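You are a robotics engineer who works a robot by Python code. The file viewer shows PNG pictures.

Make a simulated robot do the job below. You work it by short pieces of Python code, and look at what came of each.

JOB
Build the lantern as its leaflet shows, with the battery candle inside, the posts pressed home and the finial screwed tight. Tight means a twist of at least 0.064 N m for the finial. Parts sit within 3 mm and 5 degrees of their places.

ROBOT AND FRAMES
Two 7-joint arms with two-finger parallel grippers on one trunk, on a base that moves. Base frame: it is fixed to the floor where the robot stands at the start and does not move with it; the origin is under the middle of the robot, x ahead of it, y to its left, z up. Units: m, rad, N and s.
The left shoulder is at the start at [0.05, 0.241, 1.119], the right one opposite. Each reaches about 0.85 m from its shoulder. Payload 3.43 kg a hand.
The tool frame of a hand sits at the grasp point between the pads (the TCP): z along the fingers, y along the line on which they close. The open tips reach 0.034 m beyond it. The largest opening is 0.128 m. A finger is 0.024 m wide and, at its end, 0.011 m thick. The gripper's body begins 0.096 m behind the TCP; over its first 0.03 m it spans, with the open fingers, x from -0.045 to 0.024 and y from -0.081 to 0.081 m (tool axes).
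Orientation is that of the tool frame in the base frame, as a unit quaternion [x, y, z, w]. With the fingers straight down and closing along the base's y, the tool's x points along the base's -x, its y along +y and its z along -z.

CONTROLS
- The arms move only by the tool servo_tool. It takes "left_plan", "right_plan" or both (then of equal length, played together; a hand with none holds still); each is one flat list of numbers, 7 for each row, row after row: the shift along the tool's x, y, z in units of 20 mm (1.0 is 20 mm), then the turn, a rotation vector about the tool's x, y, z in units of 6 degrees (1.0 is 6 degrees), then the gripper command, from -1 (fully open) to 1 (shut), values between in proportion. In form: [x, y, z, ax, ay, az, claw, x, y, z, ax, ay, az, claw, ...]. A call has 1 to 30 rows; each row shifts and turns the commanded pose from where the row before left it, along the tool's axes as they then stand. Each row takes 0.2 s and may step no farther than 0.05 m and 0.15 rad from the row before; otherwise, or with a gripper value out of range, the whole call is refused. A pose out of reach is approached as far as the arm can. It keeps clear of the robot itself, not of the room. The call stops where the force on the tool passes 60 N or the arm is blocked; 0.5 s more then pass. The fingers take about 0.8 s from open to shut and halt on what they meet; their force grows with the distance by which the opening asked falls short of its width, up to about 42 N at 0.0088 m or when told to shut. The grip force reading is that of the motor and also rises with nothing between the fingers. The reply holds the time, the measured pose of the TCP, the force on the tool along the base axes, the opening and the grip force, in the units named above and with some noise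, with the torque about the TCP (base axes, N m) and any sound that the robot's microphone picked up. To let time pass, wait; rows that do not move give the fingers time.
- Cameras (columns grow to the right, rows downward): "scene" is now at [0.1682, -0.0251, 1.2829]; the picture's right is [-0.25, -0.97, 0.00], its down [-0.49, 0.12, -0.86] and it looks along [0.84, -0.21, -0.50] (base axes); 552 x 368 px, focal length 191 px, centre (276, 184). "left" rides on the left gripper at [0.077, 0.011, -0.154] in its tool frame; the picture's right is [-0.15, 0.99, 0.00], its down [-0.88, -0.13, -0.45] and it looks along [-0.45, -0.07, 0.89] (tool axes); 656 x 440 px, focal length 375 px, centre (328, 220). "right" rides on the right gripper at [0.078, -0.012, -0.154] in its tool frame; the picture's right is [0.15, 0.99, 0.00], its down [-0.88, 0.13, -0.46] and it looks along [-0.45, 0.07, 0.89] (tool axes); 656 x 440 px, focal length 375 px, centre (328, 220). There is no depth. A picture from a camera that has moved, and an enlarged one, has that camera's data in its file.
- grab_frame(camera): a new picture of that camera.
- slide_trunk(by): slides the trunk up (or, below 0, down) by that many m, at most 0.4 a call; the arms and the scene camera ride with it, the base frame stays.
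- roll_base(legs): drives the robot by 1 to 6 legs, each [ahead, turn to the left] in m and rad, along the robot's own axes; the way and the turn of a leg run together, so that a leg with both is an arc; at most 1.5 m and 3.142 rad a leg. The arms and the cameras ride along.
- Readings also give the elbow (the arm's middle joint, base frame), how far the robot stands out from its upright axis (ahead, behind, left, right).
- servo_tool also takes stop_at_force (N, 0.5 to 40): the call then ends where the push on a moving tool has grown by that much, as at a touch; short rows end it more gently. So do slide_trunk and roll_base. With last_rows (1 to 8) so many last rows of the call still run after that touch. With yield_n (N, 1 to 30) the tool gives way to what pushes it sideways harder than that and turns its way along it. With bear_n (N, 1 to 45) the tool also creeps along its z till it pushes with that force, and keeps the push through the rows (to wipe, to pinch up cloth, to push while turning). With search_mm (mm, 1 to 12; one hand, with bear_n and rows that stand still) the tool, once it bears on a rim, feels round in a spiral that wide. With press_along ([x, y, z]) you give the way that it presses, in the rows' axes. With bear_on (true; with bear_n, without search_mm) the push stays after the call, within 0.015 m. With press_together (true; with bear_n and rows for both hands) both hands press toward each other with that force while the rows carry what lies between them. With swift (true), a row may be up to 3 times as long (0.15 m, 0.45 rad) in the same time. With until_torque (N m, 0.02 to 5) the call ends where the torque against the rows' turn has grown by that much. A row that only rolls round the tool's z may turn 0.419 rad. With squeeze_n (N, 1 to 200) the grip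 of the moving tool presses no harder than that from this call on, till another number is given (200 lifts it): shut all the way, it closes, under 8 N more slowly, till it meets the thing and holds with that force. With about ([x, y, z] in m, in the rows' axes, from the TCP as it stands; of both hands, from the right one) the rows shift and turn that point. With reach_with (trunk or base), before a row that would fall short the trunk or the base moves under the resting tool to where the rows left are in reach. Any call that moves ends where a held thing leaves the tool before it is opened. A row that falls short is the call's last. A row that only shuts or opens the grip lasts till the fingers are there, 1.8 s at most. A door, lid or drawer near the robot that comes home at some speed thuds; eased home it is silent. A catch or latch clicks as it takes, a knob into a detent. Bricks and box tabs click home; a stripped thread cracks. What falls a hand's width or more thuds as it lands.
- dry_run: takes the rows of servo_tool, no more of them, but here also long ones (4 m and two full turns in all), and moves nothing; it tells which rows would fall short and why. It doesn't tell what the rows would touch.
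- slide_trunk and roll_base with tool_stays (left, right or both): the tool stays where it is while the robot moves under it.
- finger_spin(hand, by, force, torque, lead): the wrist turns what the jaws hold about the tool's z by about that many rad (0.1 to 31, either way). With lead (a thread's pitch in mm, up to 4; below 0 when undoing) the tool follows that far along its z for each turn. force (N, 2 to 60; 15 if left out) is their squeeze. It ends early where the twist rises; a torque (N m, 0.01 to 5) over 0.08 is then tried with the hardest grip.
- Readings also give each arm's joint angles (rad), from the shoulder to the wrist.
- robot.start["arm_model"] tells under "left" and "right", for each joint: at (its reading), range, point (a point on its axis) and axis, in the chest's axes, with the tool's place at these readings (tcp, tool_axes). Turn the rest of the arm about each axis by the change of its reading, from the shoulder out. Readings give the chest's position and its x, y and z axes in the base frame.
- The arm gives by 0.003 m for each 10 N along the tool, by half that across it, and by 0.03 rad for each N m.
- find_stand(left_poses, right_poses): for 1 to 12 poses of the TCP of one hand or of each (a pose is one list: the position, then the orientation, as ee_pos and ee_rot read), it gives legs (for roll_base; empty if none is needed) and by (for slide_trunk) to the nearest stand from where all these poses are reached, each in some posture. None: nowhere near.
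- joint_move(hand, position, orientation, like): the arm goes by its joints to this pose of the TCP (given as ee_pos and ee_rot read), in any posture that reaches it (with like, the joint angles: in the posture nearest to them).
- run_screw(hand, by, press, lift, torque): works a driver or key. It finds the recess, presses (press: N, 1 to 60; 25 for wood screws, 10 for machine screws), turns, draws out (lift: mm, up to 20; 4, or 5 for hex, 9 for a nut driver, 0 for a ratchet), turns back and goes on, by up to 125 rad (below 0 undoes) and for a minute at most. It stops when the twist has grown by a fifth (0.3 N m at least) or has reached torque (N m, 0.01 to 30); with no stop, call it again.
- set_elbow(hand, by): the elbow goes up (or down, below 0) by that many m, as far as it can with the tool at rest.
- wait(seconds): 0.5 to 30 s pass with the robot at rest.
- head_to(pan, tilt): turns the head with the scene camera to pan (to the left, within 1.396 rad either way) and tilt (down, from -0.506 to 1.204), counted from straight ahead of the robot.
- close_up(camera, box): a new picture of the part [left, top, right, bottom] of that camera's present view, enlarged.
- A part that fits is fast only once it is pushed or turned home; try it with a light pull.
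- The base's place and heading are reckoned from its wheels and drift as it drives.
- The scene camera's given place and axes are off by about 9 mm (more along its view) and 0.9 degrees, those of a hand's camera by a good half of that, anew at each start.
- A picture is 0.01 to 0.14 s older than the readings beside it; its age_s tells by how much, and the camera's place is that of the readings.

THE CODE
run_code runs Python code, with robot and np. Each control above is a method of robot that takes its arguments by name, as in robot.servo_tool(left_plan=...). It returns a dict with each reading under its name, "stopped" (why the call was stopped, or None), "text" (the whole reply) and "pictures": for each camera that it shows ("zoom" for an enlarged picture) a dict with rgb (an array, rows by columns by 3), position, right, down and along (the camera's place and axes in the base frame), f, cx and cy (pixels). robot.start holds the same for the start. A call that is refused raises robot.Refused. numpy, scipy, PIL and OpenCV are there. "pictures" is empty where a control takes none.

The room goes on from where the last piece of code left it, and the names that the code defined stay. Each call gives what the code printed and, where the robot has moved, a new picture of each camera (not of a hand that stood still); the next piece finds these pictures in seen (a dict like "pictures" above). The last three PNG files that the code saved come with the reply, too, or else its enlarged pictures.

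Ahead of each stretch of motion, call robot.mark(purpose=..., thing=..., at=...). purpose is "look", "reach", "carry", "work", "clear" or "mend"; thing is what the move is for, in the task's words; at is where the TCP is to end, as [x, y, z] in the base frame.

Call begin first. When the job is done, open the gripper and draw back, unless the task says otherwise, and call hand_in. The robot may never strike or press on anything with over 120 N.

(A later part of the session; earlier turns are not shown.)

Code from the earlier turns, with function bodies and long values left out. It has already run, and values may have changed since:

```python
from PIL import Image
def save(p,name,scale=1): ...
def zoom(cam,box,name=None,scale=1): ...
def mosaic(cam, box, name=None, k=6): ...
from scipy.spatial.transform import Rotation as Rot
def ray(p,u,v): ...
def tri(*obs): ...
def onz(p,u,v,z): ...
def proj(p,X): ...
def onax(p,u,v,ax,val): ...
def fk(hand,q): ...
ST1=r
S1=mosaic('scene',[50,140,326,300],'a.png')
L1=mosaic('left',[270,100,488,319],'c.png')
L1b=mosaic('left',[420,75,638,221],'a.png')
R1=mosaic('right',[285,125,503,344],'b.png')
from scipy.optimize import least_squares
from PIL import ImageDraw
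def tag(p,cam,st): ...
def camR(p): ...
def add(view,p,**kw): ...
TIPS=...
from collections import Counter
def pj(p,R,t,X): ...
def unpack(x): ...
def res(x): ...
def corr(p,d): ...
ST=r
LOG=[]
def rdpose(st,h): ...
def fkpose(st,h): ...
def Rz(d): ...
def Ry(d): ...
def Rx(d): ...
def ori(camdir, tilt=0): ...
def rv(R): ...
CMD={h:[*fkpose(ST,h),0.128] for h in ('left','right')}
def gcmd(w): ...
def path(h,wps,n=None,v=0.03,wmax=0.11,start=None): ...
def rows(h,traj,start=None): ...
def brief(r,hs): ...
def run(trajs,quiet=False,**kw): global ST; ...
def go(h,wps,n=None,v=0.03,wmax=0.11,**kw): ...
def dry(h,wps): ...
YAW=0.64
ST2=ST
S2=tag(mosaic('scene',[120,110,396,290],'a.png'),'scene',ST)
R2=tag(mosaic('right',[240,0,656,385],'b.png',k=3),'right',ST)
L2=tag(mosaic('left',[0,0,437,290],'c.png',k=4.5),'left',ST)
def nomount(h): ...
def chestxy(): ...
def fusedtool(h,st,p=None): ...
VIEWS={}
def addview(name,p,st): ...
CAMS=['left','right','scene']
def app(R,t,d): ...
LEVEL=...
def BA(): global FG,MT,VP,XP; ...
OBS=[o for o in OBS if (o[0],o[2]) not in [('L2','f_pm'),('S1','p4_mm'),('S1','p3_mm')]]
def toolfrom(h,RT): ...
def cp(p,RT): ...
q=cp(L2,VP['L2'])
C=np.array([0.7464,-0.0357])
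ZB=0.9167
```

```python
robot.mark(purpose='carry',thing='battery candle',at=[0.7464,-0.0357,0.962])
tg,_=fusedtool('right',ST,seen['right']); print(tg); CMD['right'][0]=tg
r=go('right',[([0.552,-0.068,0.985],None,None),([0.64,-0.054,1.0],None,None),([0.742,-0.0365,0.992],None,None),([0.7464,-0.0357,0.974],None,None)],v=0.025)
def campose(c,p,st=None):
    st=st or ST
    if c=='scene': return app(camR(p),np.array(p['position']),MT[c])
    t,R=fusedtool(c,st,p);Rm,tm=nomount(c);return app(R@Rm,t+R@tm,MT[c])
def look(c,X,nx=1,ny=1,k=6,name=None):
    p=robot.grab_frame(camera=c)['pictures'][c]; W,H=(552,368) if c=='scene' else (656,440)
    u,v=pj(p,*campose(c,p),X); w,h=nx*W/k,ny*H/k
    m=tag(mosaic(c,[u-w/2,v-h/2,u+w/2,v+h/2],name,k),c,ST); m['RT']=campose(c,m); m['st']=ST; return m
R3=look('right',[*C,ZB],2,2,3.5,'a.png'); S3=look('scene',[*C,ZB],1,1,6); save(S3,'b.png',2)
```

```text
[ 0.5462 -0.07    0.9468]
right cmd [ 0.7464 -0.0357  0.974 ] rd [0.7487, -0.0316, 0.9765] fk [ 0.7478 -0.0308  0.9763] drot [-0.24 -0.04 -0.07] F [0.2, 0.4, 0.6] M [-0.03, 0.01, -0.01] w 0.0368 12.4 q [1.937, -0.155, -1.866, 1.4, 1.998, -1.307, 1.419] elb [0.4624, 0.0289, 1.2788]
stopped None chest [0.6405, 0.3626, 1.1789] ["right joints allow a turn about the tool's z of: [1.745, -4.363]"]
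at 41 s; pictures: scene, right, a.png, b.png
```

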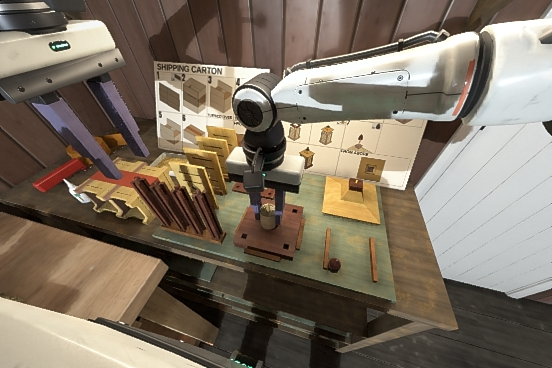

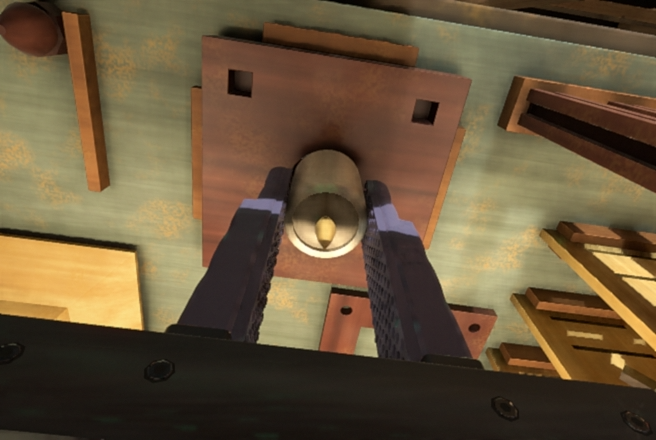

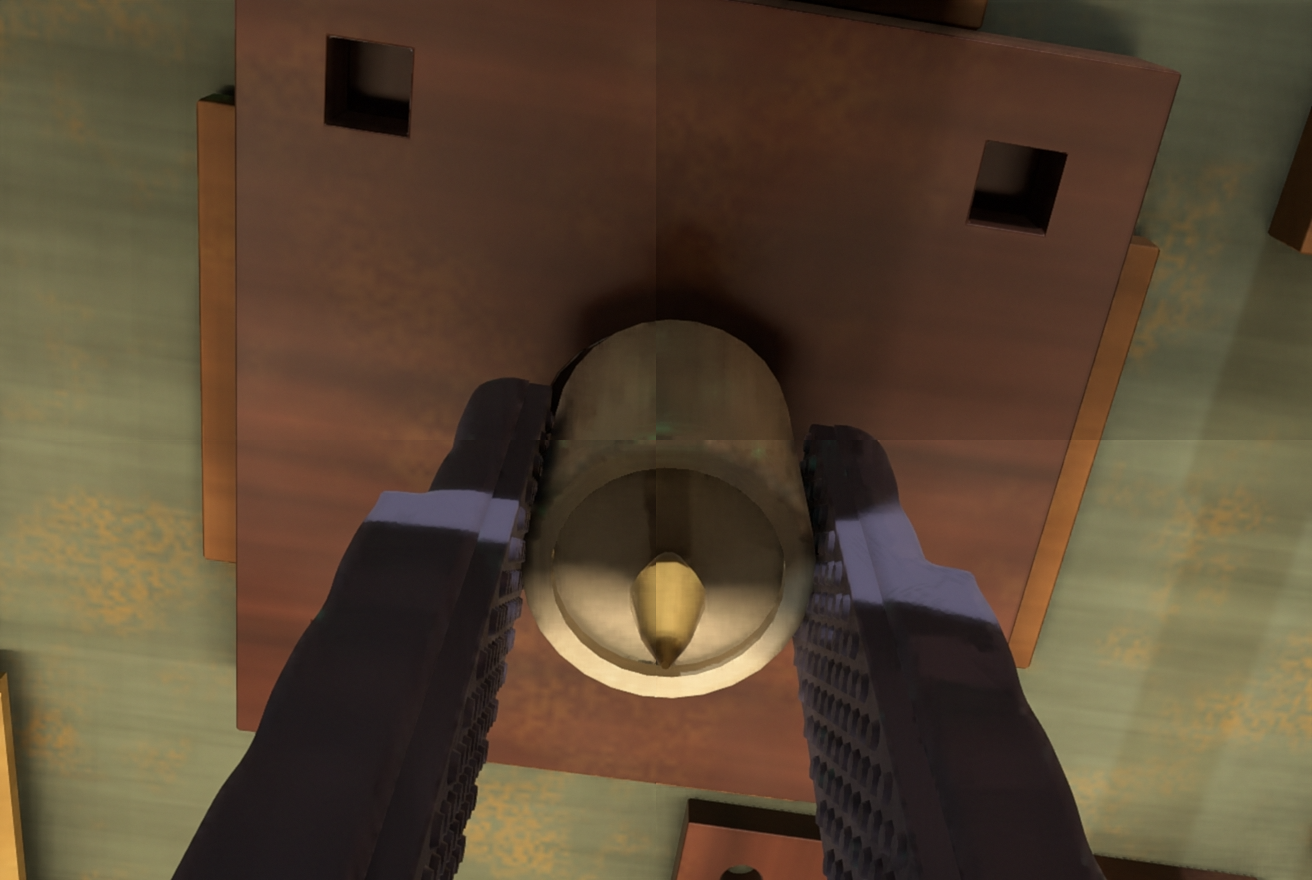

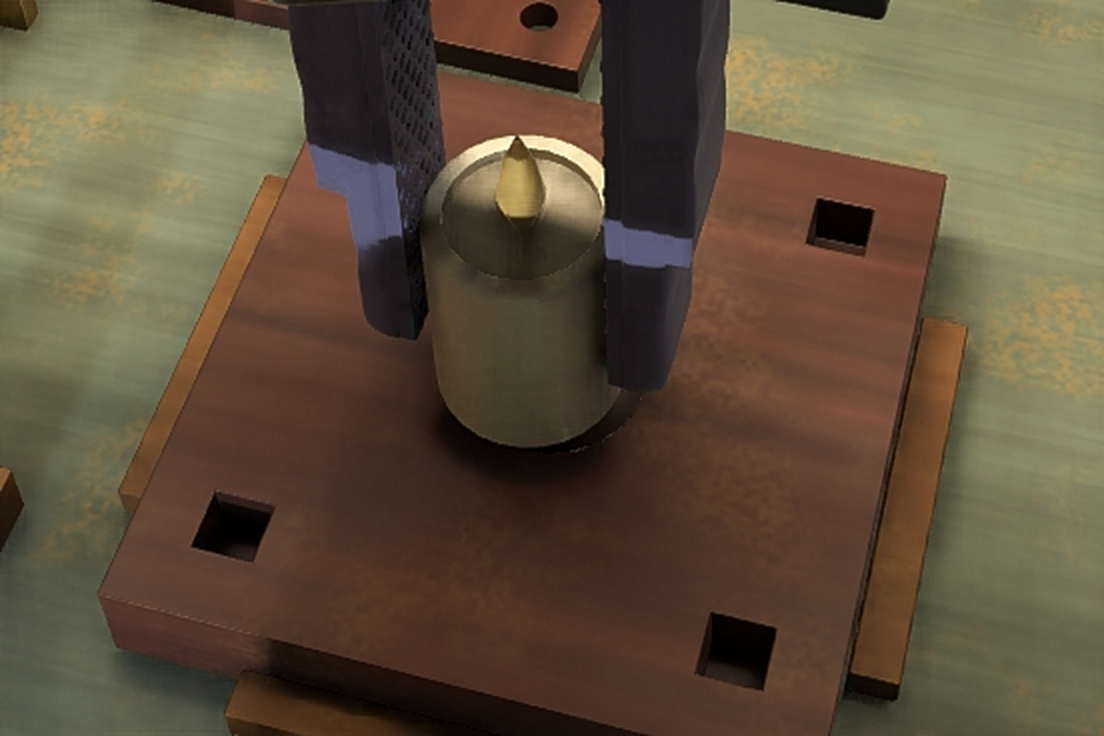

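```python
from scipy.ndimage import map_coordinates,gaussian_filter
RB=Rz(YAW)
def B(x,y,z=0): return np.array([*C,ZB])+RB@np.array([x,y,z])
def seg(a,b,step=0.0015,m=0.12):
    a,b=np.array(a,float),np.array(b,float);L=np.linalg.norm(b-a);n=max(3,int(L/step));m=min(m,0.0015/L);u=np.linspace(m,1-m,n)[:,None]
    return np.hstack([a+u*(b-a),np.tile((b-a)/L,(n,1))])
def poly(P,step=0.0015): return np.vstack([seg(P[i],P[(i+1)%len(P)],step) for i in range(len(P))])
def sq(cx,cy,z,h,f=lambda *a:np.array(a),step=0.0015): return poly([f(cx+a*h,cy+b*h,z) for a,b in ((-1,1),(1,1),(1,-1),(-1,-1))],step)
def circ(c,r,a0=0,a1=360,n=40):
    a=np.radians(np.linspace(a0,a1,n)); return np.stack([c[0]+r*np.cos(a),c[1]+r*np.sin(a),0*a+c[2],-np.sin(a),np.cos(a),0*a],1)
BASE=np.vstack([sq(0,0,0,0.06975,B,0.003)]+[sq(a*.05,b*.05,0,0.0064,B) for a in (-1,1) for b in (-1,1)])
def prep(p):
    if 'g' not in p: p['g']=gaussian_filter(np.log(p['rgb'].astype(np.float32)+15),(1,1,0))
    return p['g']
def edges(p,RT,E,rng,thr=0.02):
    g=prep(p);uv=pj(p,*RT,E[:,:3]);d=pj(p,*RT,E[:,:3]+1e-4*E[:,3:])-uv;d/=np.linalg.norm(d,axis=1)[:,None];n=np.stack([-d[:,1],d[:,0]],1)
    s=np.arange(-rng-1,rng+1.01,0.5);prof=0
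    for o in (-2,0,2):
        q=uv[:,None]+s[None,:,None]*n[:,None]+o*d[:,None]
        prof=prof+np.stack([map_coordinates(g[...,c],[q[...,1]-.5,q[...,0]-.5],order=1,mode='nearest') for c in range(3)],-1)/3
    G=np.linalg.norm(prof[:,2:]-prof[:,:-2],axis=2);s=s[1:-1]
    i=np.argmax(G*np.exp(-.5*(s/rng)**2),1);k=np.arange(len(i))
    H,W=g.shape[:2]; ok=(G[k,i]>thr)&(i>0)&(i<len(s)-1)&(uv[:,0]>3)&(uv[:,0]<W-3)&(uv[:,1]>3)&(uv[:,1]<H-3)
    return uv+s[i][:,None]*n,n,ok
def fitcam(p,E=None,rngs=(14,7,3,2),pts=()):
    E=BASE if E is None else E
    RT0=p.setdefault('RT0',p['RT']);x=np.zeros(6)
    for rng in rngs:
        q,n,ok=edges(p,app(*RT0,x),E,rng)
        def f(x):
            RT=app(*RT0,x)
            return np.concatenate([(((pj(p,*RT,E[:,:3])-q)*n).sum(1))[ok]]+[np.repeat(x[:3]/.001/3,18),np.repeat(x[3:]/.0008/3,18)]+[(pj(p,*RT,X)-(u,v)) for X,u,v in pts])
        s=least_squares(f,x,loss='cauchy',f_scale=max(0.7,rng/5),x_scale=.001);x=s.x
    e=np.abs(s.fun[:ok.sum()]);p['RT']=app(*RT0,x); print(p['cam'],'fit',(x*1000).round(2),'inl',(e<1).sum(),'of',len(E),'med',np.median(e).round(2))
def tf(E,t,R): return np.hstack([E[:,:3]@R.T+t,E[:,3:]@R.T])
def fitobj(pes,t0,R0,rngs=(10,5,3,2),st=(.003,.003,.003),sr=(.01,.01,.01)):
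    x=np.zeros(6)
    def pose(x): return t0+x[:3],Rot.from_rotvec(x[3:]).as_matrix()@R0
    for rng in rngs:
        ms=[edges(p,p['RT'],tf(E,*pose(x)),rng) for p,E in pes]
        def f(x): return np.concatenate([((pj(p,*p['RT'],tf(E,*pose(x))[:,:3])-q)*n).sum(1)[ok] for (p,E),(q,n,ok) in zip(pes,ms)]+[np.repeat(x[:3]/st/3,18),np.repeat(x[3:]/sr/3,18)])
        s=least_squares(f,x,loss='cauchy',f_scale=max(0.7,rng/5),x_scale=.001);x=s.x
    e=np.abs(s.fun[:-108]); print('obj',(x[:3]*1000).round(2),np.degrees(x[3:]).round(2),'inl',(e<1).sum(),'of',sum(len(E) for _,E in pes)); return pose(x)
def over(p,Es,name,scale=1,gam=0.7,crop=None):
    im=Image.fromarray((255*(p['rgb']/255.)**gam).astype(np.uint8)); im=im.resize((int(im.width*scale),int(im.height*scale)),Image.LANCZOS); d=ImageDraw.Draw(im)
    for E,c in zip(Es,['lime','cyan','red','yellow','magenta','white']):
        for u,v in pj(p,*p['RT'],E[:,:3])*scale: d.rectangle([u-1,v-1,u,v],fill=c)
    if crop: im=im.crop([c*scale for c in crop])
    if name: im.save(name)
    return im
fitcam(R3);fitcam(S3); SRT=S3['RT']
t,R=toolfrom('right',R3['RT']);print(t,rv(R@CMD['right'][1].T))
fl=tri((cp(R3,R3['RT']),666,668),(cp(S3,S3['RT']),518/2,136/2));print(fl)
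Ec=np.vstack([circ([0,0,0],.019,10,170),circ([0,0,.05],.0155)])
Es=np.vstack([circ([0,0,0],.019,40,170),circ([0,0,.05],.0155)])
tc,Rc=fitobj([(R3,Ec),(S3,Es)],fl[0]-[0,0,.074],np.eye(3),sr=(.005,.005,.001)); print(tc)
over(R3,[BASE,tf(Ec,tc,Rc),circ(B(0,0),.0196)],'a.png');over(S3,[BASE,tf(Es,tc,Rc),circ(B(0,0),.0196)],'b.png',2)
```

```text
right fit [ 0.56  0.21 -0.58  0.5  -0.3   0.36] inl 171 of 312 med 0.47
scene fit [ 0.2   0.13 -0.06 -0.1   0.11  1.04] inl 232 of 312 med 0.42
[ 0.7491 -0.0312  0.9755] [-0.2258 -0.0081 -0.0308]
(array([ 0.7489, -0.0304,  0.9984]), array([0.0001, 0.0001]))
obj [ 0.16 -0.18  0.38] [ 0.85 -0.21 -0.  ] inl 122 of 160
[ 0.7491 -0.0306  0.9248]
at 41 s; pictures: a.png, b.png
```

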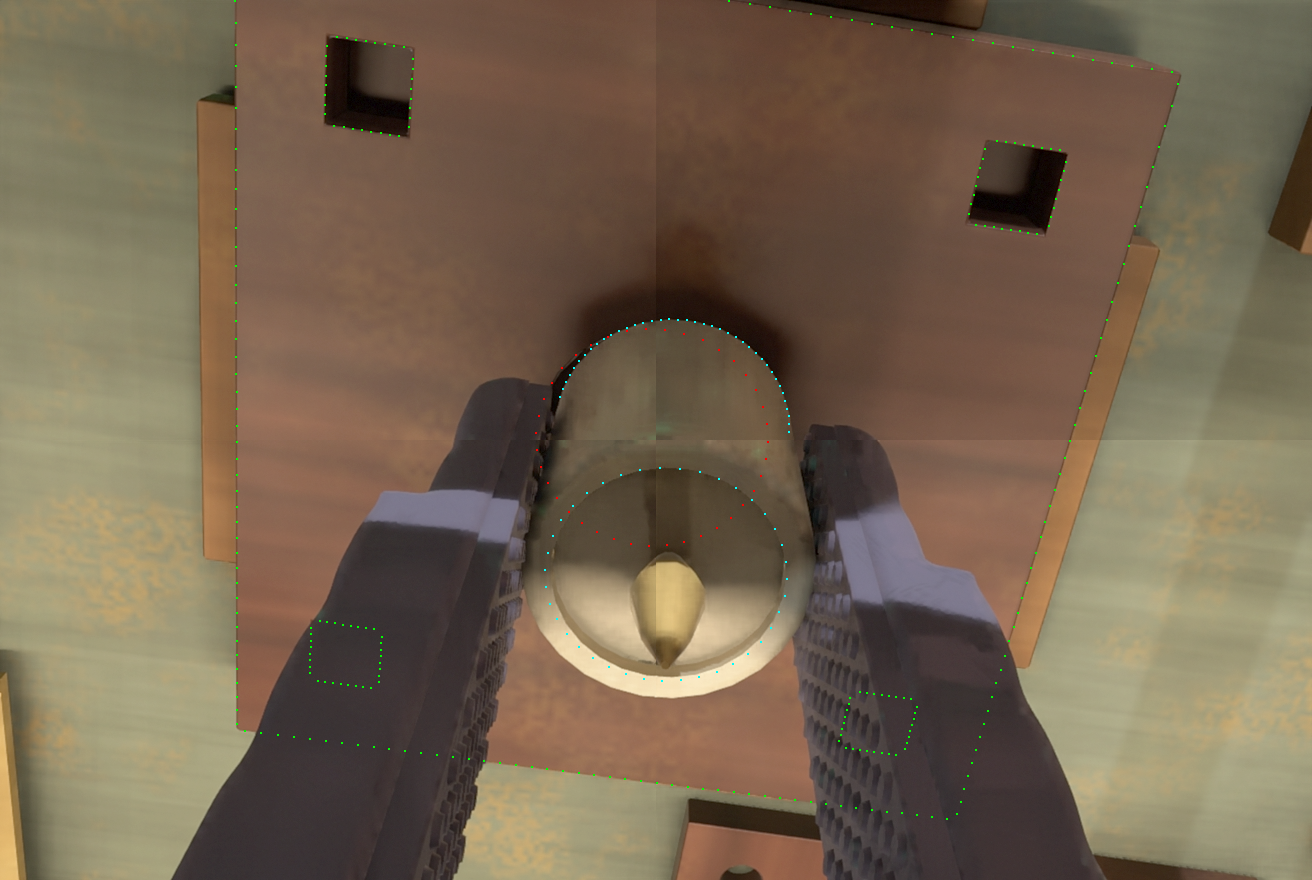

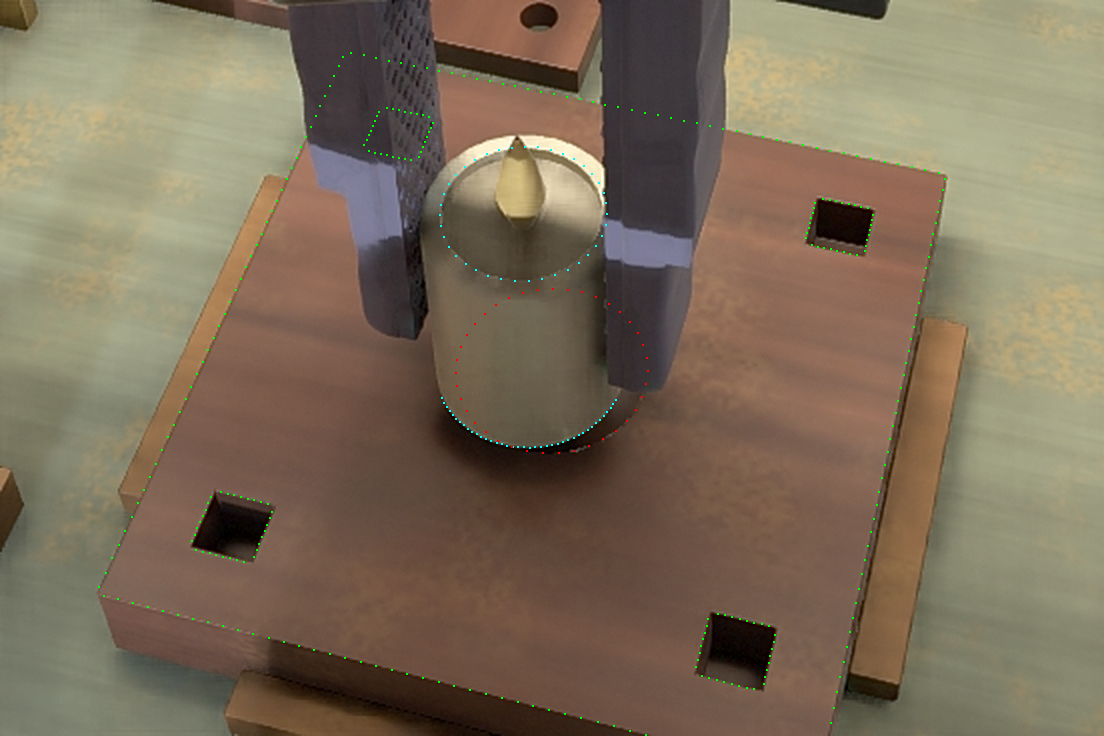

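```python
def nudge(h,d,n=2,dR=None,w=None,hold=0,about=None,**kw):
    p,R,w0=CMD[h]; d=np.array(d,float)
    if dR is not None and about is not None: d=d+(dR-np.eye(3))@(p-about)
    tr=path(h,[(p+d,R if dR is None else dR@R,w)],n=n); tr+=[tr[-1]]*hold
    return run({h:tr},**kw)
CMD['right'][:2]=t,R
r=nudge('right',B(0,0,0.002)-tc,n=3,hold=1)
R3=look('right',[*C,ZB],2,2,3.5); S3=look('scene',[*C,ZB],1,1,6)
fitcam(R3);fitcam(S3)
t2,R2_=toolfrom('right',R3['RT']);print(t2,rv(R2_@CMD['right'][1].T))
Ec=np.vstack([circ([0,0,0],.019,10,170),circ([0,0,.05],.015)]);Es=np.vstack([circ([0,0,0],.019,40,170),circ([0,0,.05],.015)])
tc,Rc=fitobj([(R3,Ec),(S3,Es)],tc+t2-t,np.eye(3),sr=(.005,.005,.001)); print(tc,tc-B(0,0))
_=over(S3,[BASE,tf(Es,tc,Rc),circ(B(0,0),.0196)],'b.png',2)
```

```text
right cmd [ 0.7465 -0.0363  0.9695] rd [0.7452, -0.0371, 0.971] fk [ 0.7448 -0.0375  0.9703] drot [-0.12 -0.02  0.04] F [-0.6, 0.5, -0.1] M [0.01, 0.01, -0.01] w 0.0368 12.7 q [1.922, -0.15, -1.876, 1.389, 1.986, -1.302, 1.403] elb [0.4609, 0.0267, 1.2758]
stopped None chest [0.6405, 0.3625, 1.1789] ["right joints allow a turn about the tool's z of: [1.745, -4.363]"]
right fit [ 0.46  0.42 -0.94  0.64 -0.41  0.69] inl 163 of 312 med 0.42
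scene fit [ 0.05  0.18 -0.18 -0.07  0.1   1.25] inl 239 of 312 med 0.05
[ 0.7461 -0.0378  0.9697] [-0.0896 -0.0332  0.0547]
obj [0.02 0.07 0.59] [ 0.12 -0.11 -0.  ] inl 148 of 160
[ 0.7461 -0.0371  0.9195] [-0.0003 -0.0014  0.0028]
at 42 s; pictures: scene, right, b.png
```

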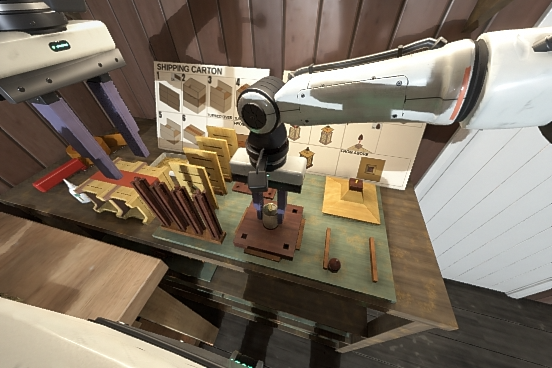

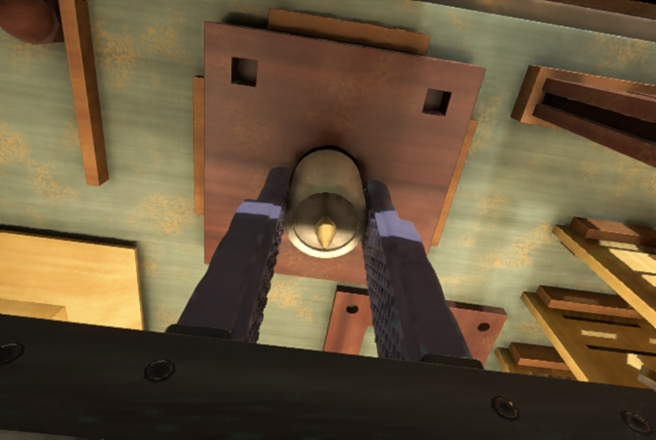

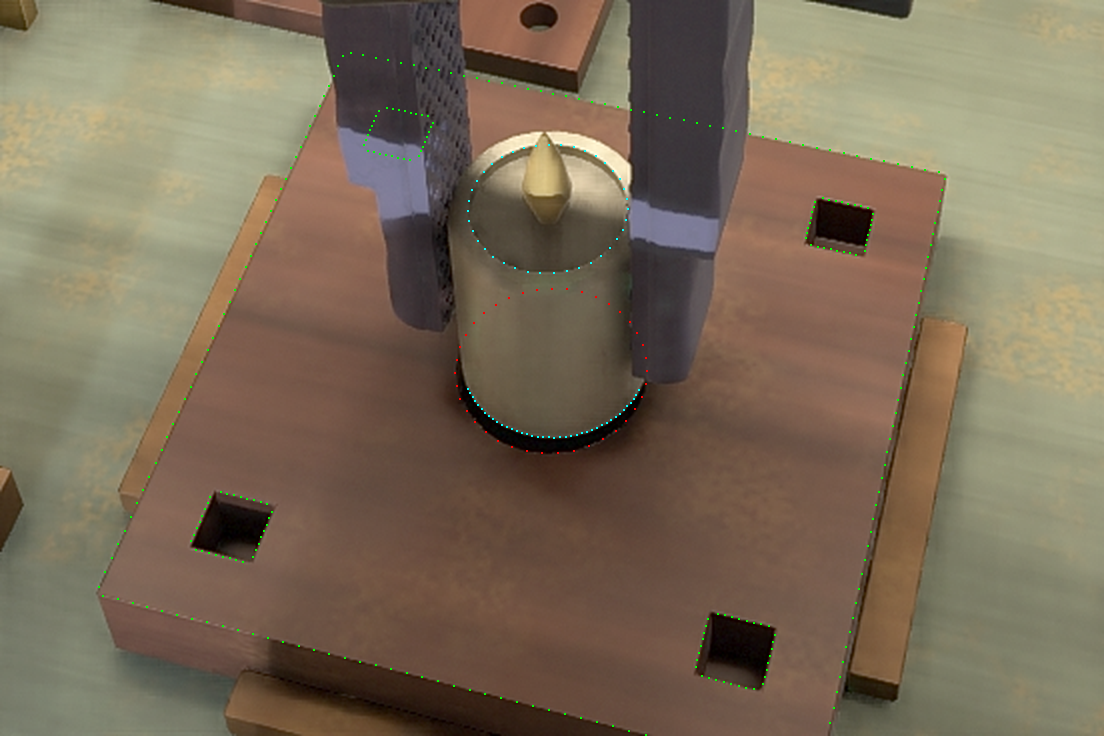

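```python
CMD['right'][:2]=t2,R2_; t=t2
r=nudge('right',B(0,0,0.001)-tc,n=1,hold=1)
R3=look('right',[*C,ZB],2,2,3.5); fitcam(R3)
t2,R2_=toolfrom('right',R3['RT']); e=tc+t2-t-B(0,0); print(t2,e)
if np.linalg.norm(e[:2])<0.0005:
    r=nudge('right',[-e[0],-e[1],-0.013],n=6,stop_at_force=4)
```

```text
right cmd [ 0.7465 -0.0364  0.9679] rd [0.745, -0.0353, 0.9681] fk [ 0.744 -0.035  0.968] drot [ 0.05  0.04 -0.07] F [0.5, 0.0, -0.1] M [-0.02, -0.01, 0.01] w 0.0368 12.5 q [1.92, -0.148, -1.878, 1.4, 1.983, -1.297, 1.412] elb [0.4609, 0.0267, 1.2758]
stopped None chest [0.6404, 0.3626, 1.1789] ["right joints allow a turn about the tool's z of: [1.745, -4.363]"]
right fit [ 0.49  0.17 -0.66  0.71  0.07  0.66] inl 166 of 312 med 0.38
[ 0.7455 -0.0357  0.9674] [-0.0009  0.0007  0.0006]
at 42 s; pictures: scene, 180_zoom.png, 181_zoom.png, 182_zoom.png
```

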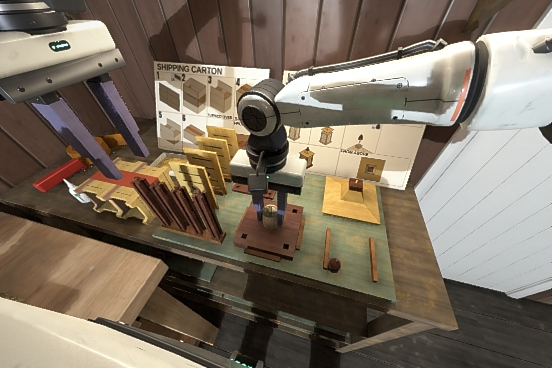

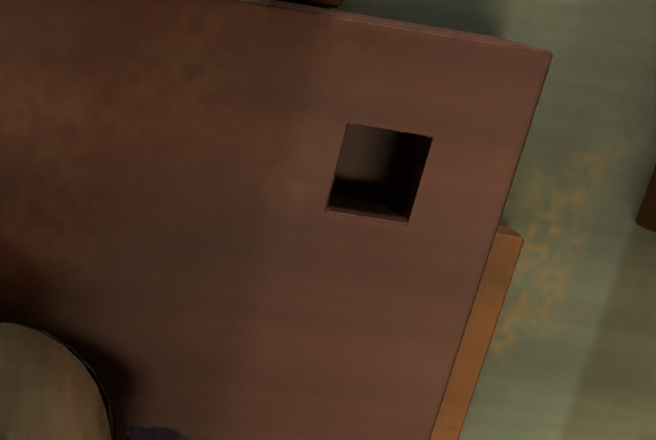

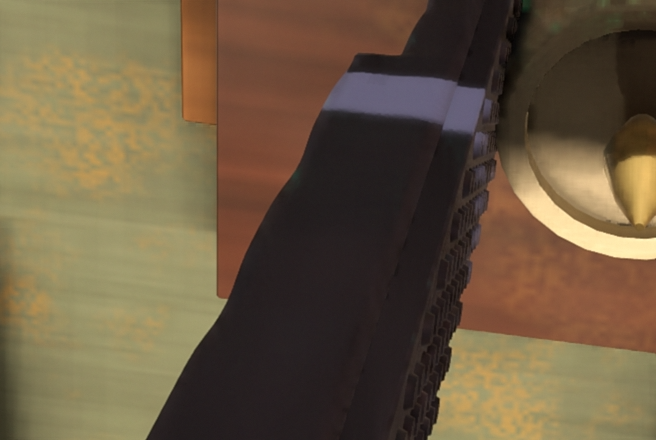

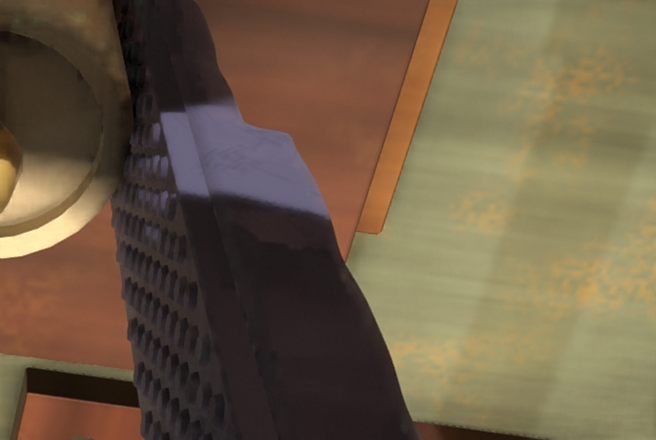

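```python
p,R,w=CMD['right']
tr=[(p+[.0005,-.0007,0],R,w)]+[(p+[.0005,-.0007,-.002*i],R,w) for i in range(1,8)]
r=run({'right':tr},stop_at_force=4)
```

```text
right cmd [ 0.7452 -0.0355  0.9589] rd [0.7445, -0.0366, 0.9586] fk [ 0.7452 -0.0355  0.9589] drot [0. 0. 0.] F [-0.3, 1.1, 0.5] M [0.03, 0.0, 0.03] w 0.0368 12.5 q [1.901, -0.154, -1.887, 1.395, 1.969, -1.286, 1.414] elb [0.4602, 0.024, 1.2715]
stopped stopped in row 8 (right hand): the force on the tool changed by as much as was asked; the commanded pose now lies on the row's line, as far along as the tool got chest [0.6404, 0.3626, 1.1789] ["right joints allow a turn about the tool's z of: [1.745, -4.363]", "stopped in row 8 (right hand): the force on the tool changed by as much as was asked; the commanded pose now lies on the row's line, as far along as the tool got"]
at 44 s; pictures: scene, right
```

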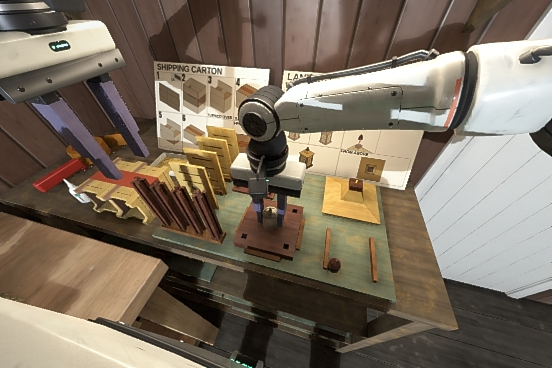

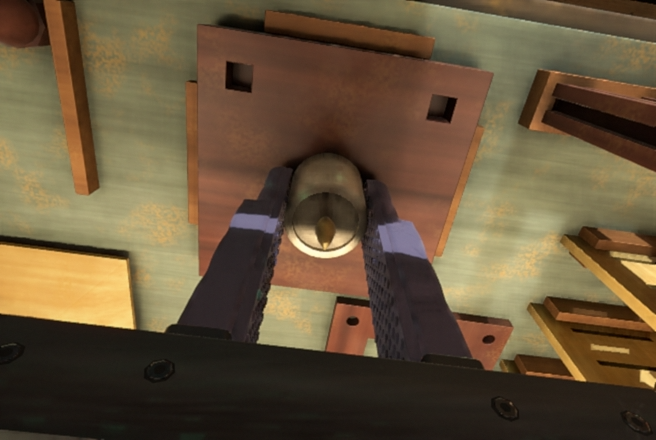

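```python
robot.mark(purpose='clear',thing='battery candle',at=[0.50,-0.14,1.04])
p,R,w=CMD['right']
run({'right':[(p,R,0.055)]},quiet=True)
go('right',[(p+[0,0,.07],None,None),(p+[-.04,-.015,.085],None,None),([0.50,-0.14,1.04],None,None)])
POSTS=[np.array([0.8608+0.04505*i,0.0254+0.0005*i,1.0587]) for i in range(4)]
OL=ori(180+YAW)
robot.mark(purpose='reach',thing='first post',at=[0.8608,0.0254,1.055])
go('left',[(POSTS[0]+[0.015,0.002,.066],OL,.04),(POSTS[0]+[0,0,.05],OL,.04)],v=0.025)
def post_top():
    h,g,d=.01,.0035,.005;P=[]
    for k in range(4):
        for x,y in [(-h,h),(-g,h),(-g,h-d),(g,h-d),(g,h)]: P.append(Rz(-90*k)@np.array([x,y,0]))
    return poly(P,0.0008)
PT=post_top()
L3=look('left',[0.83,0.0,0.98],2,2,2.5); fitcam(L3)
t,R=toolfrom('left',L3['RT']); print(t,rv(R@OL.T))
tp,Rp=fitobj([(L3,PT)],POSTS[0],RB,st=(.002,.002,.0003),sr=(.002,.002,.02));print(tp)
_=over(L3,[BASE,tf(PT,tp,Rp)],'a.png')
```

```text
right cmd [ 0.5  -0.14  1.04] rd [0.5001, -0.1441, 1.0392] fk [ 0.4991 -0.1421  1.0392] drot [-0.   -0.01  0.04] F [-0.2, -0.4, 0.8] M [-0.01, 0.03, 0.04] w 0.0547 0.0 q [1.991, 0.469, -1.885, 1.477, 1.951, -1.496, 0.909] elb [0.2702, 0.0512, 1.2892]
stopped None chest [0.6405, 0.3626, 1.1787] ["right joints allow a turn about the tool's z of: [2.269, -3.84]"]
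left cmd [0.8608 0.0254 1.1087] rd [0.8599, 0.0271, 1.1083] fk [0.8595 0.0254 1.1082] drot [ 0.14 -0.07  0.09] F [-0.3, 0.2, 0.8] M [-0.04, 0.01, 0.01] w 0.0403 0.1 q [2.217, 0.981, -1.71, 2.136, -1.052, 1.719, -0.375] elb [1.1259, 0.1522, 1.2921]
stopped None chest [0.6413, 0.3621, 1.1792] ["left joints allow a turn about the tool's z of: [2.618, -3.665]"]
left fit [-0.56 -0.37  0.4  -0.73  0.85  1.48] inl 146 of 312 med 0.41
[0.861  0.0255 1.1076] [ 0.1691 -0.0655  0.0264]
obj [ 0.46 -0.24 -0.07] [-0.    0.02 -0.07] inl 126 of 144
[0.8613 0.0252 1.0586]
at 50 s; pictures: scene, right, left, a.png
```

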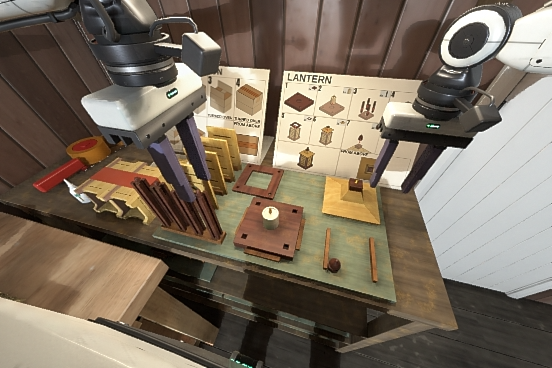

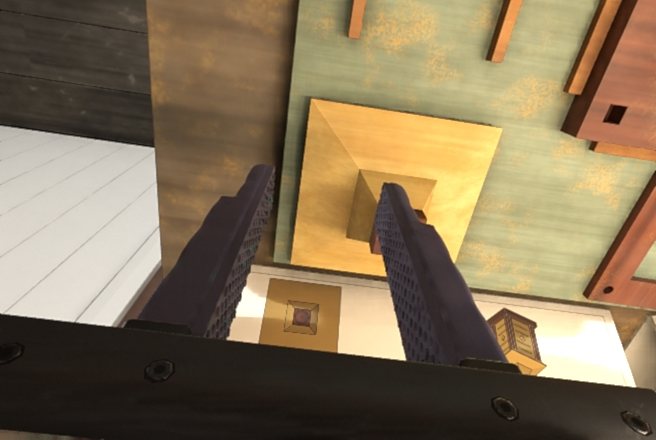

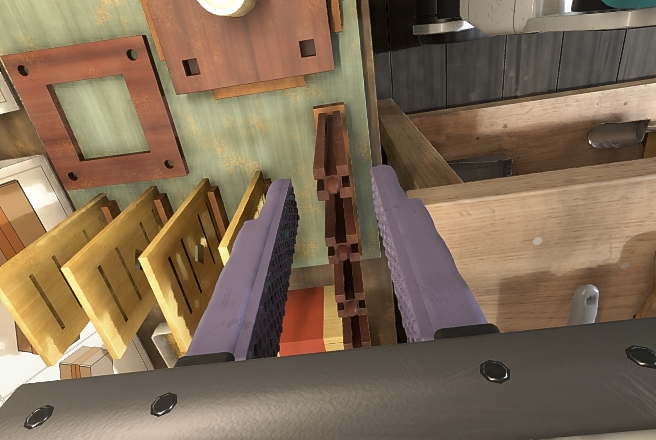

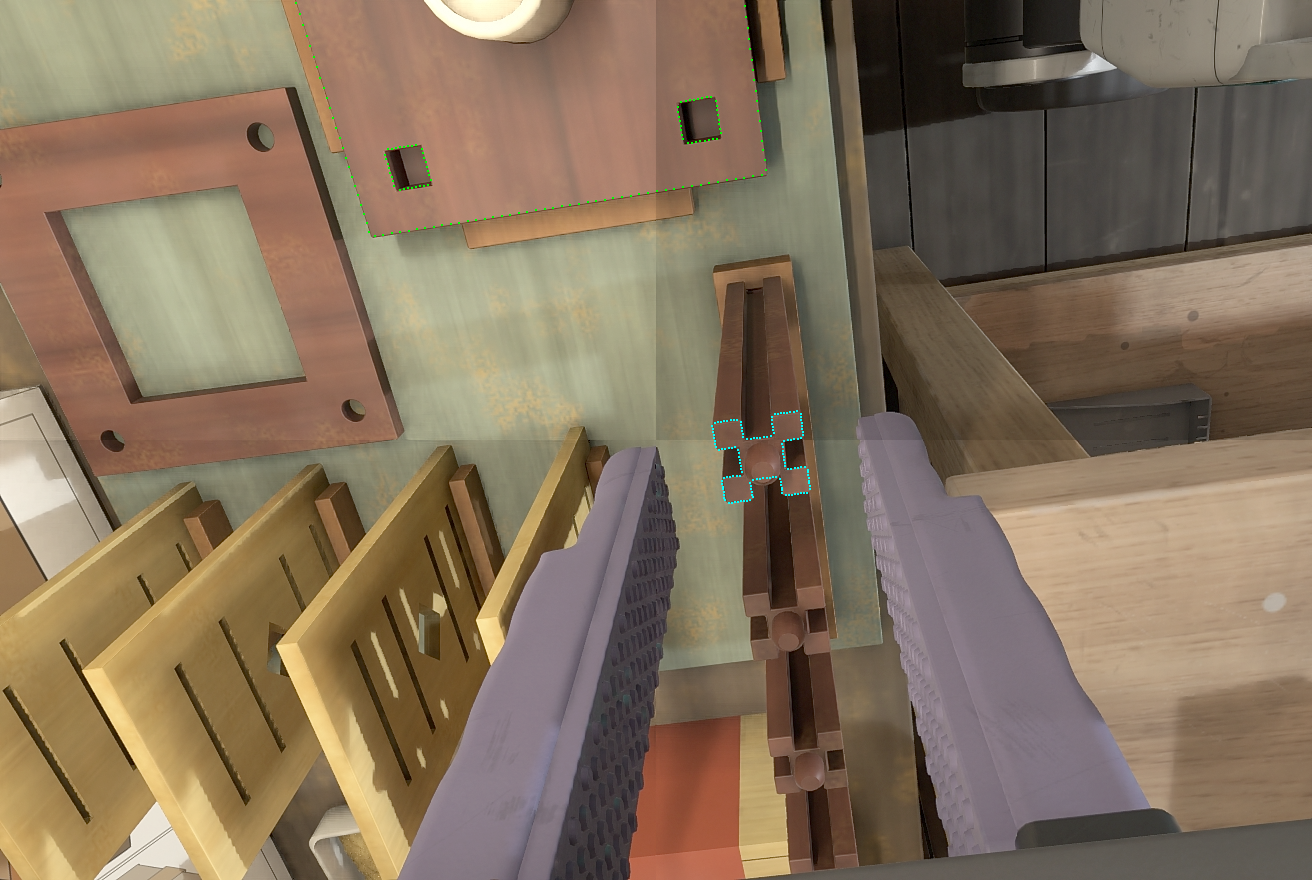

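```python
CMD['left'][:2]=t,R
go('left',[(tp+[0,0,-.004],OL,.032)],v=0.02)
r=go('left',[(None,None,0.0)],n=1,squeeze_n=200)
assert 0.015<r['left_gripper_width']<0.022
robot.mark(purpose='carry',thing='first post',at=list(B(-.05,-.05,0.146)))
r=nudge('left',[0,0,0.034],n=5,stop_at_force=15)
```

```text
left cmd [0.8613 0.0252 1.0546] rd [0.8599, 0.0238, 1.0552] fk [0.8602 0.0252 1.0543] drot [-0.13 -0.06 -0.11] F [-1.5, 0.9, -0.1] M [-0.01, -0.01, 0.01] w 0.0324 0.0 q [2.11, 1.019, -1.758, 2.229, -1.185, 1.62, -0.354] elb [1.1332, 0.1494, 1.2687]
stopped None chest [0.6414, 0.3622, 1.1792] ["left joints allow a turn about the tool's z of: [2.618, -3.491]"]
left cmd [0.8613 0.0252 1.0546] rd [0.8599, 0.0239, 1.0551] fk [0.8602 0.0251 1.0543] drot [-0.12 -0.07 -0.11] F [-0.4, -0.1, 0.0] M [0.04, -0.03, 0.01] w 0.0191 42.5 q [2.11, 1.019, -1.758, 2.229, -1.185, 1.62, -0.354] elb [1.1332, 0.1494, 1.2687]
stopped None chest [0.6413, 0.3621, 1.1792] ['left_mean force: [0.2, 0.1, 0.28]', 'right_mean force: [0.0, -0.27, -0.11]', "left joints allow a turn about the tool's z of: [2.618, -3.491]"]
left cmd [0.8613 0.0252 1.0886] rd [0.8598, 0.0257, 1.0878] fk [0.8606 0.0262 1.0888] drot [-0.22 -0.08 -0.06] F [0.4, -1.4, -0.2] M [0.02, 0.01, -0.01] w 0.0191 42.1 q [2.192, 1.0, -1.735, 2.178, -1.096, 1.679, -0.37] elb [1.1299, 0.1523, 1.2831]
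stopped None chest [0.6414, 0.3624, 1.1786] ["left joints allow a turn about the tool's z of: [2.618, -3.665]"]
at 54 s; pictures: scene, left
```

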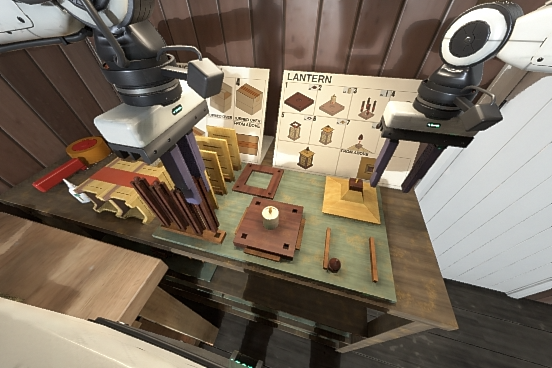

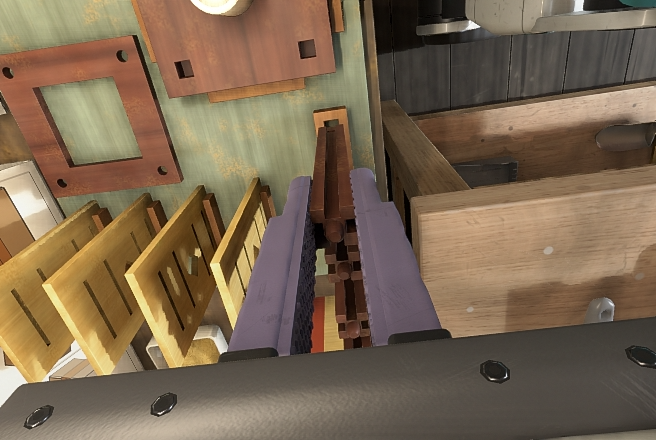

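```python
S3=look('scene',[0.83,0.015,0.93],1,1,6); fitcam(S3)
L3=look('left',[0.861,0.025,1.03],1,2,6)
tp1=tp+[0,0,0.034]
E=np.vstack([sq(0,0,-.15,.01),sq(0,0,-.163,.006)])
over(S3,[tf(E,tp1,Rp)[::3]],'a.png',5,0.55,crop=[80,80,280,260]);_=over(L3,[tf(PT,tp1,Rp)[::2],tf(E,tp1,Rp)[::2]],'b.png')
```

```text
scene fit [ 0.02  0.12 -0.06  0.11 -0.04  0.4 ] inl 140 of 312 med 0.03
at 54 s; pictures: a.png, b.png
```

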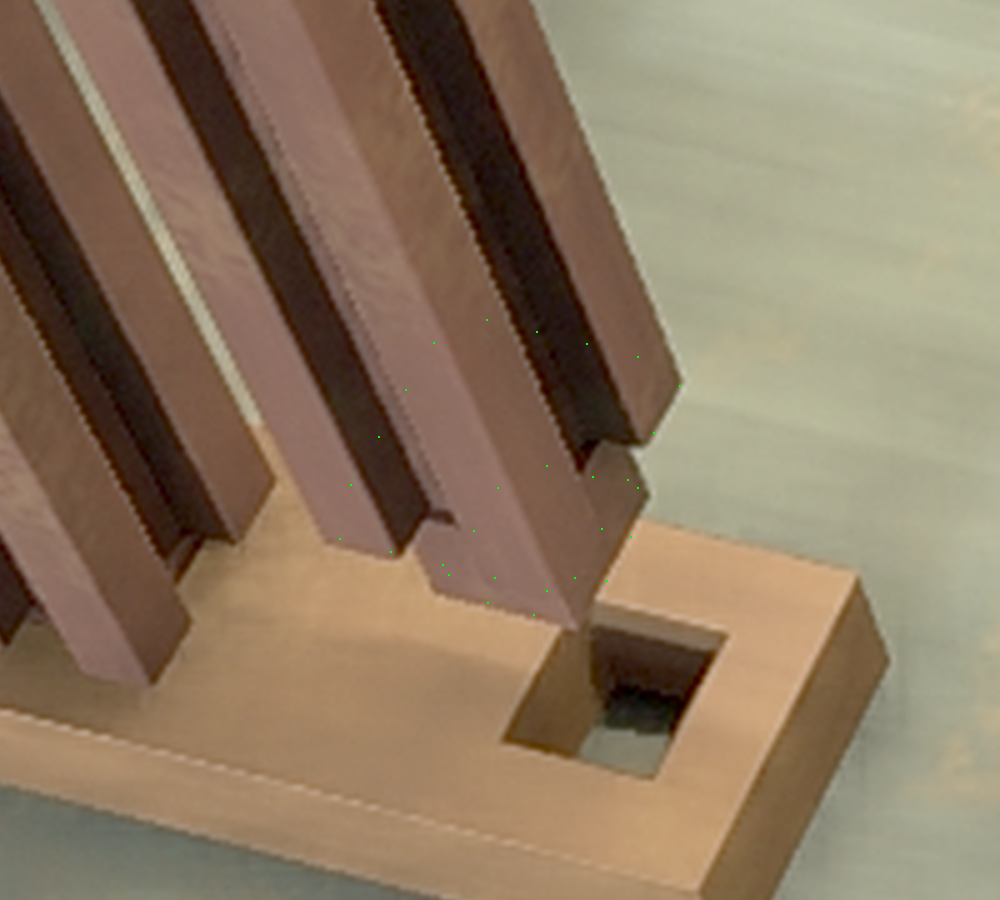

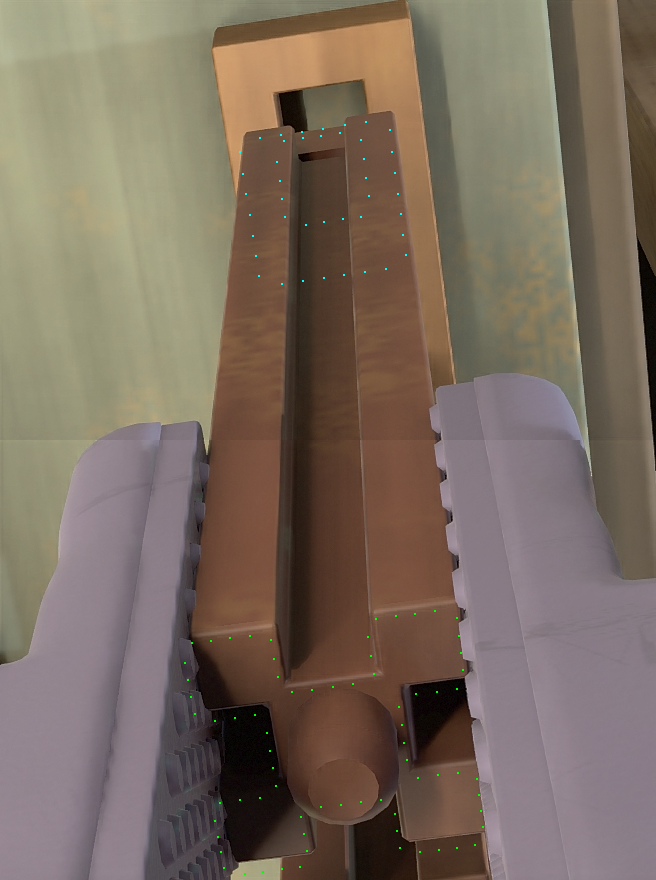

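```python
TL=0.0138
def S_(a,b,st=0.0008): return seg(a,b,st)
PH=np.vstack([PT[PT[:,0]<-0.002],S_([-.01,-.01,-.15],[-.01,-.0035,-.15],.0004),S_([-.01,.01,-.15],[-.01,.0035,-.15],.0004),S_([-.01,-.01,-.148],[-.01,-.01,-.06],.003),S_([-.01,.01,-.148],[-.01,.01,-.06],.003)])
PS=np.vstack([S_([.01,.01,-.15],[.0035,.01,-.15],.0005),S_([-.006,.006,-.15-TL],[.006,.006,-.15-TL],.0005),S_([-.01,-.01,-.15],[-.01,-.0035,-.15],.0008),S_([.01,.01,-.148],[.01,.01,-.07],.003),S_([-.01,-.01,-.148],[-.01,-.01,-.07],.003),S_([.006,.006,-.15-TL],[.006,.006,-.158])])
def gohold(h,wps,hold=1,n=None,v=0.03,wmax=0.11,**kw):
    tr=path(h,wps,n,v,wmax); return run({h:tr+[tr[-1]]*hold},**kw)
def measpost(sx,sy,off,show=True,rngs=(14,8,4,2,2)):
    global L3,S3
    tgt=B(sx*.05,sy*.05)
    L3=look('left',tgt+[0.012,-sy*0.028,0.02],2,2,4); fitcam(L3)
    S3=look('scene',B(sx*.02,sy*.02,0.012),1,1,6); fitcam(S3)
    t,R=toolfrom('left',L3['RT'])
    tp,Rp=fitobj([(L3,PH),(S3,PS)],t+R@off,R@OL.T@RB,rngs=rngs,st=(.001,.001,.001),sr=(.01,.01,.005))
    e=tp+Rp@[0,0,-.15-TL]-tgt
    print('tool',t,rv(R@OL.T),'off',R.T@(tp-t),'tilt',rv(Rp@RB.T),'foot err mm',e*1000)
    if show:
        over(L3,[BASE,tf(PH,tp,Rp)],'a.png');over(S3,[BASE,tf(PS,tp,Rp)],'b.png',2)
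    return t,R,e,R.T@(tp-t),Rp
gohold('left',[([0.815,-0.06,1.09],None,None),([0.75,-0.087,1.09],None,None),(B(-.05,-.05,0.164),None,None)],v=0.025)
t,R,e,off,Rp=measpost(-1,-1,np.array([0,0,-.004]))
```

```text
left cmd [ 0.697  -0.0863  1.0807] rd [0.6954, -0.086, 1.0793] fk [ 0.6945 -0.0861  1.0813] drot [-0.24  0.04 -0.08] F [0.0, 0.8, -0.5] M [-0.02, -0.02, 0.0] w 0.0191 42.0 q [2.032, 0.361, -1.74, 1.587, -1.145, 1.566, -0.358] elb [0.968, 0.0411, 1.3085]
stopped None chest [0.6406, 0.3619, 1.1806] ["left joints allow a turn about the tool's z of: [2.618, -3.84]"]
left fit [-0.5  -0.07 -0.78  0.07  0.64  1.64] inl 202 of 312 med 0.05
scene fit [ 0.14  0.05 -0.22 -0.17  0.08  1.31] inl 190 of 312 med 0.07
obj [-0.03 -0.05  1.37] [0.25 0.04 0.15] inl 210 of 258
tool [ 0.6965 -0.0857  1.0788] [-0.1929  0.0257 -0.0793] off [ 0.     -0.0001 -0.0054] tilt [0.0569 0.063  0.0682] foot err mm [-0.6258  0.6424  3.6329]
at 56 s; pictures: scene, left, a.png, b.png
```

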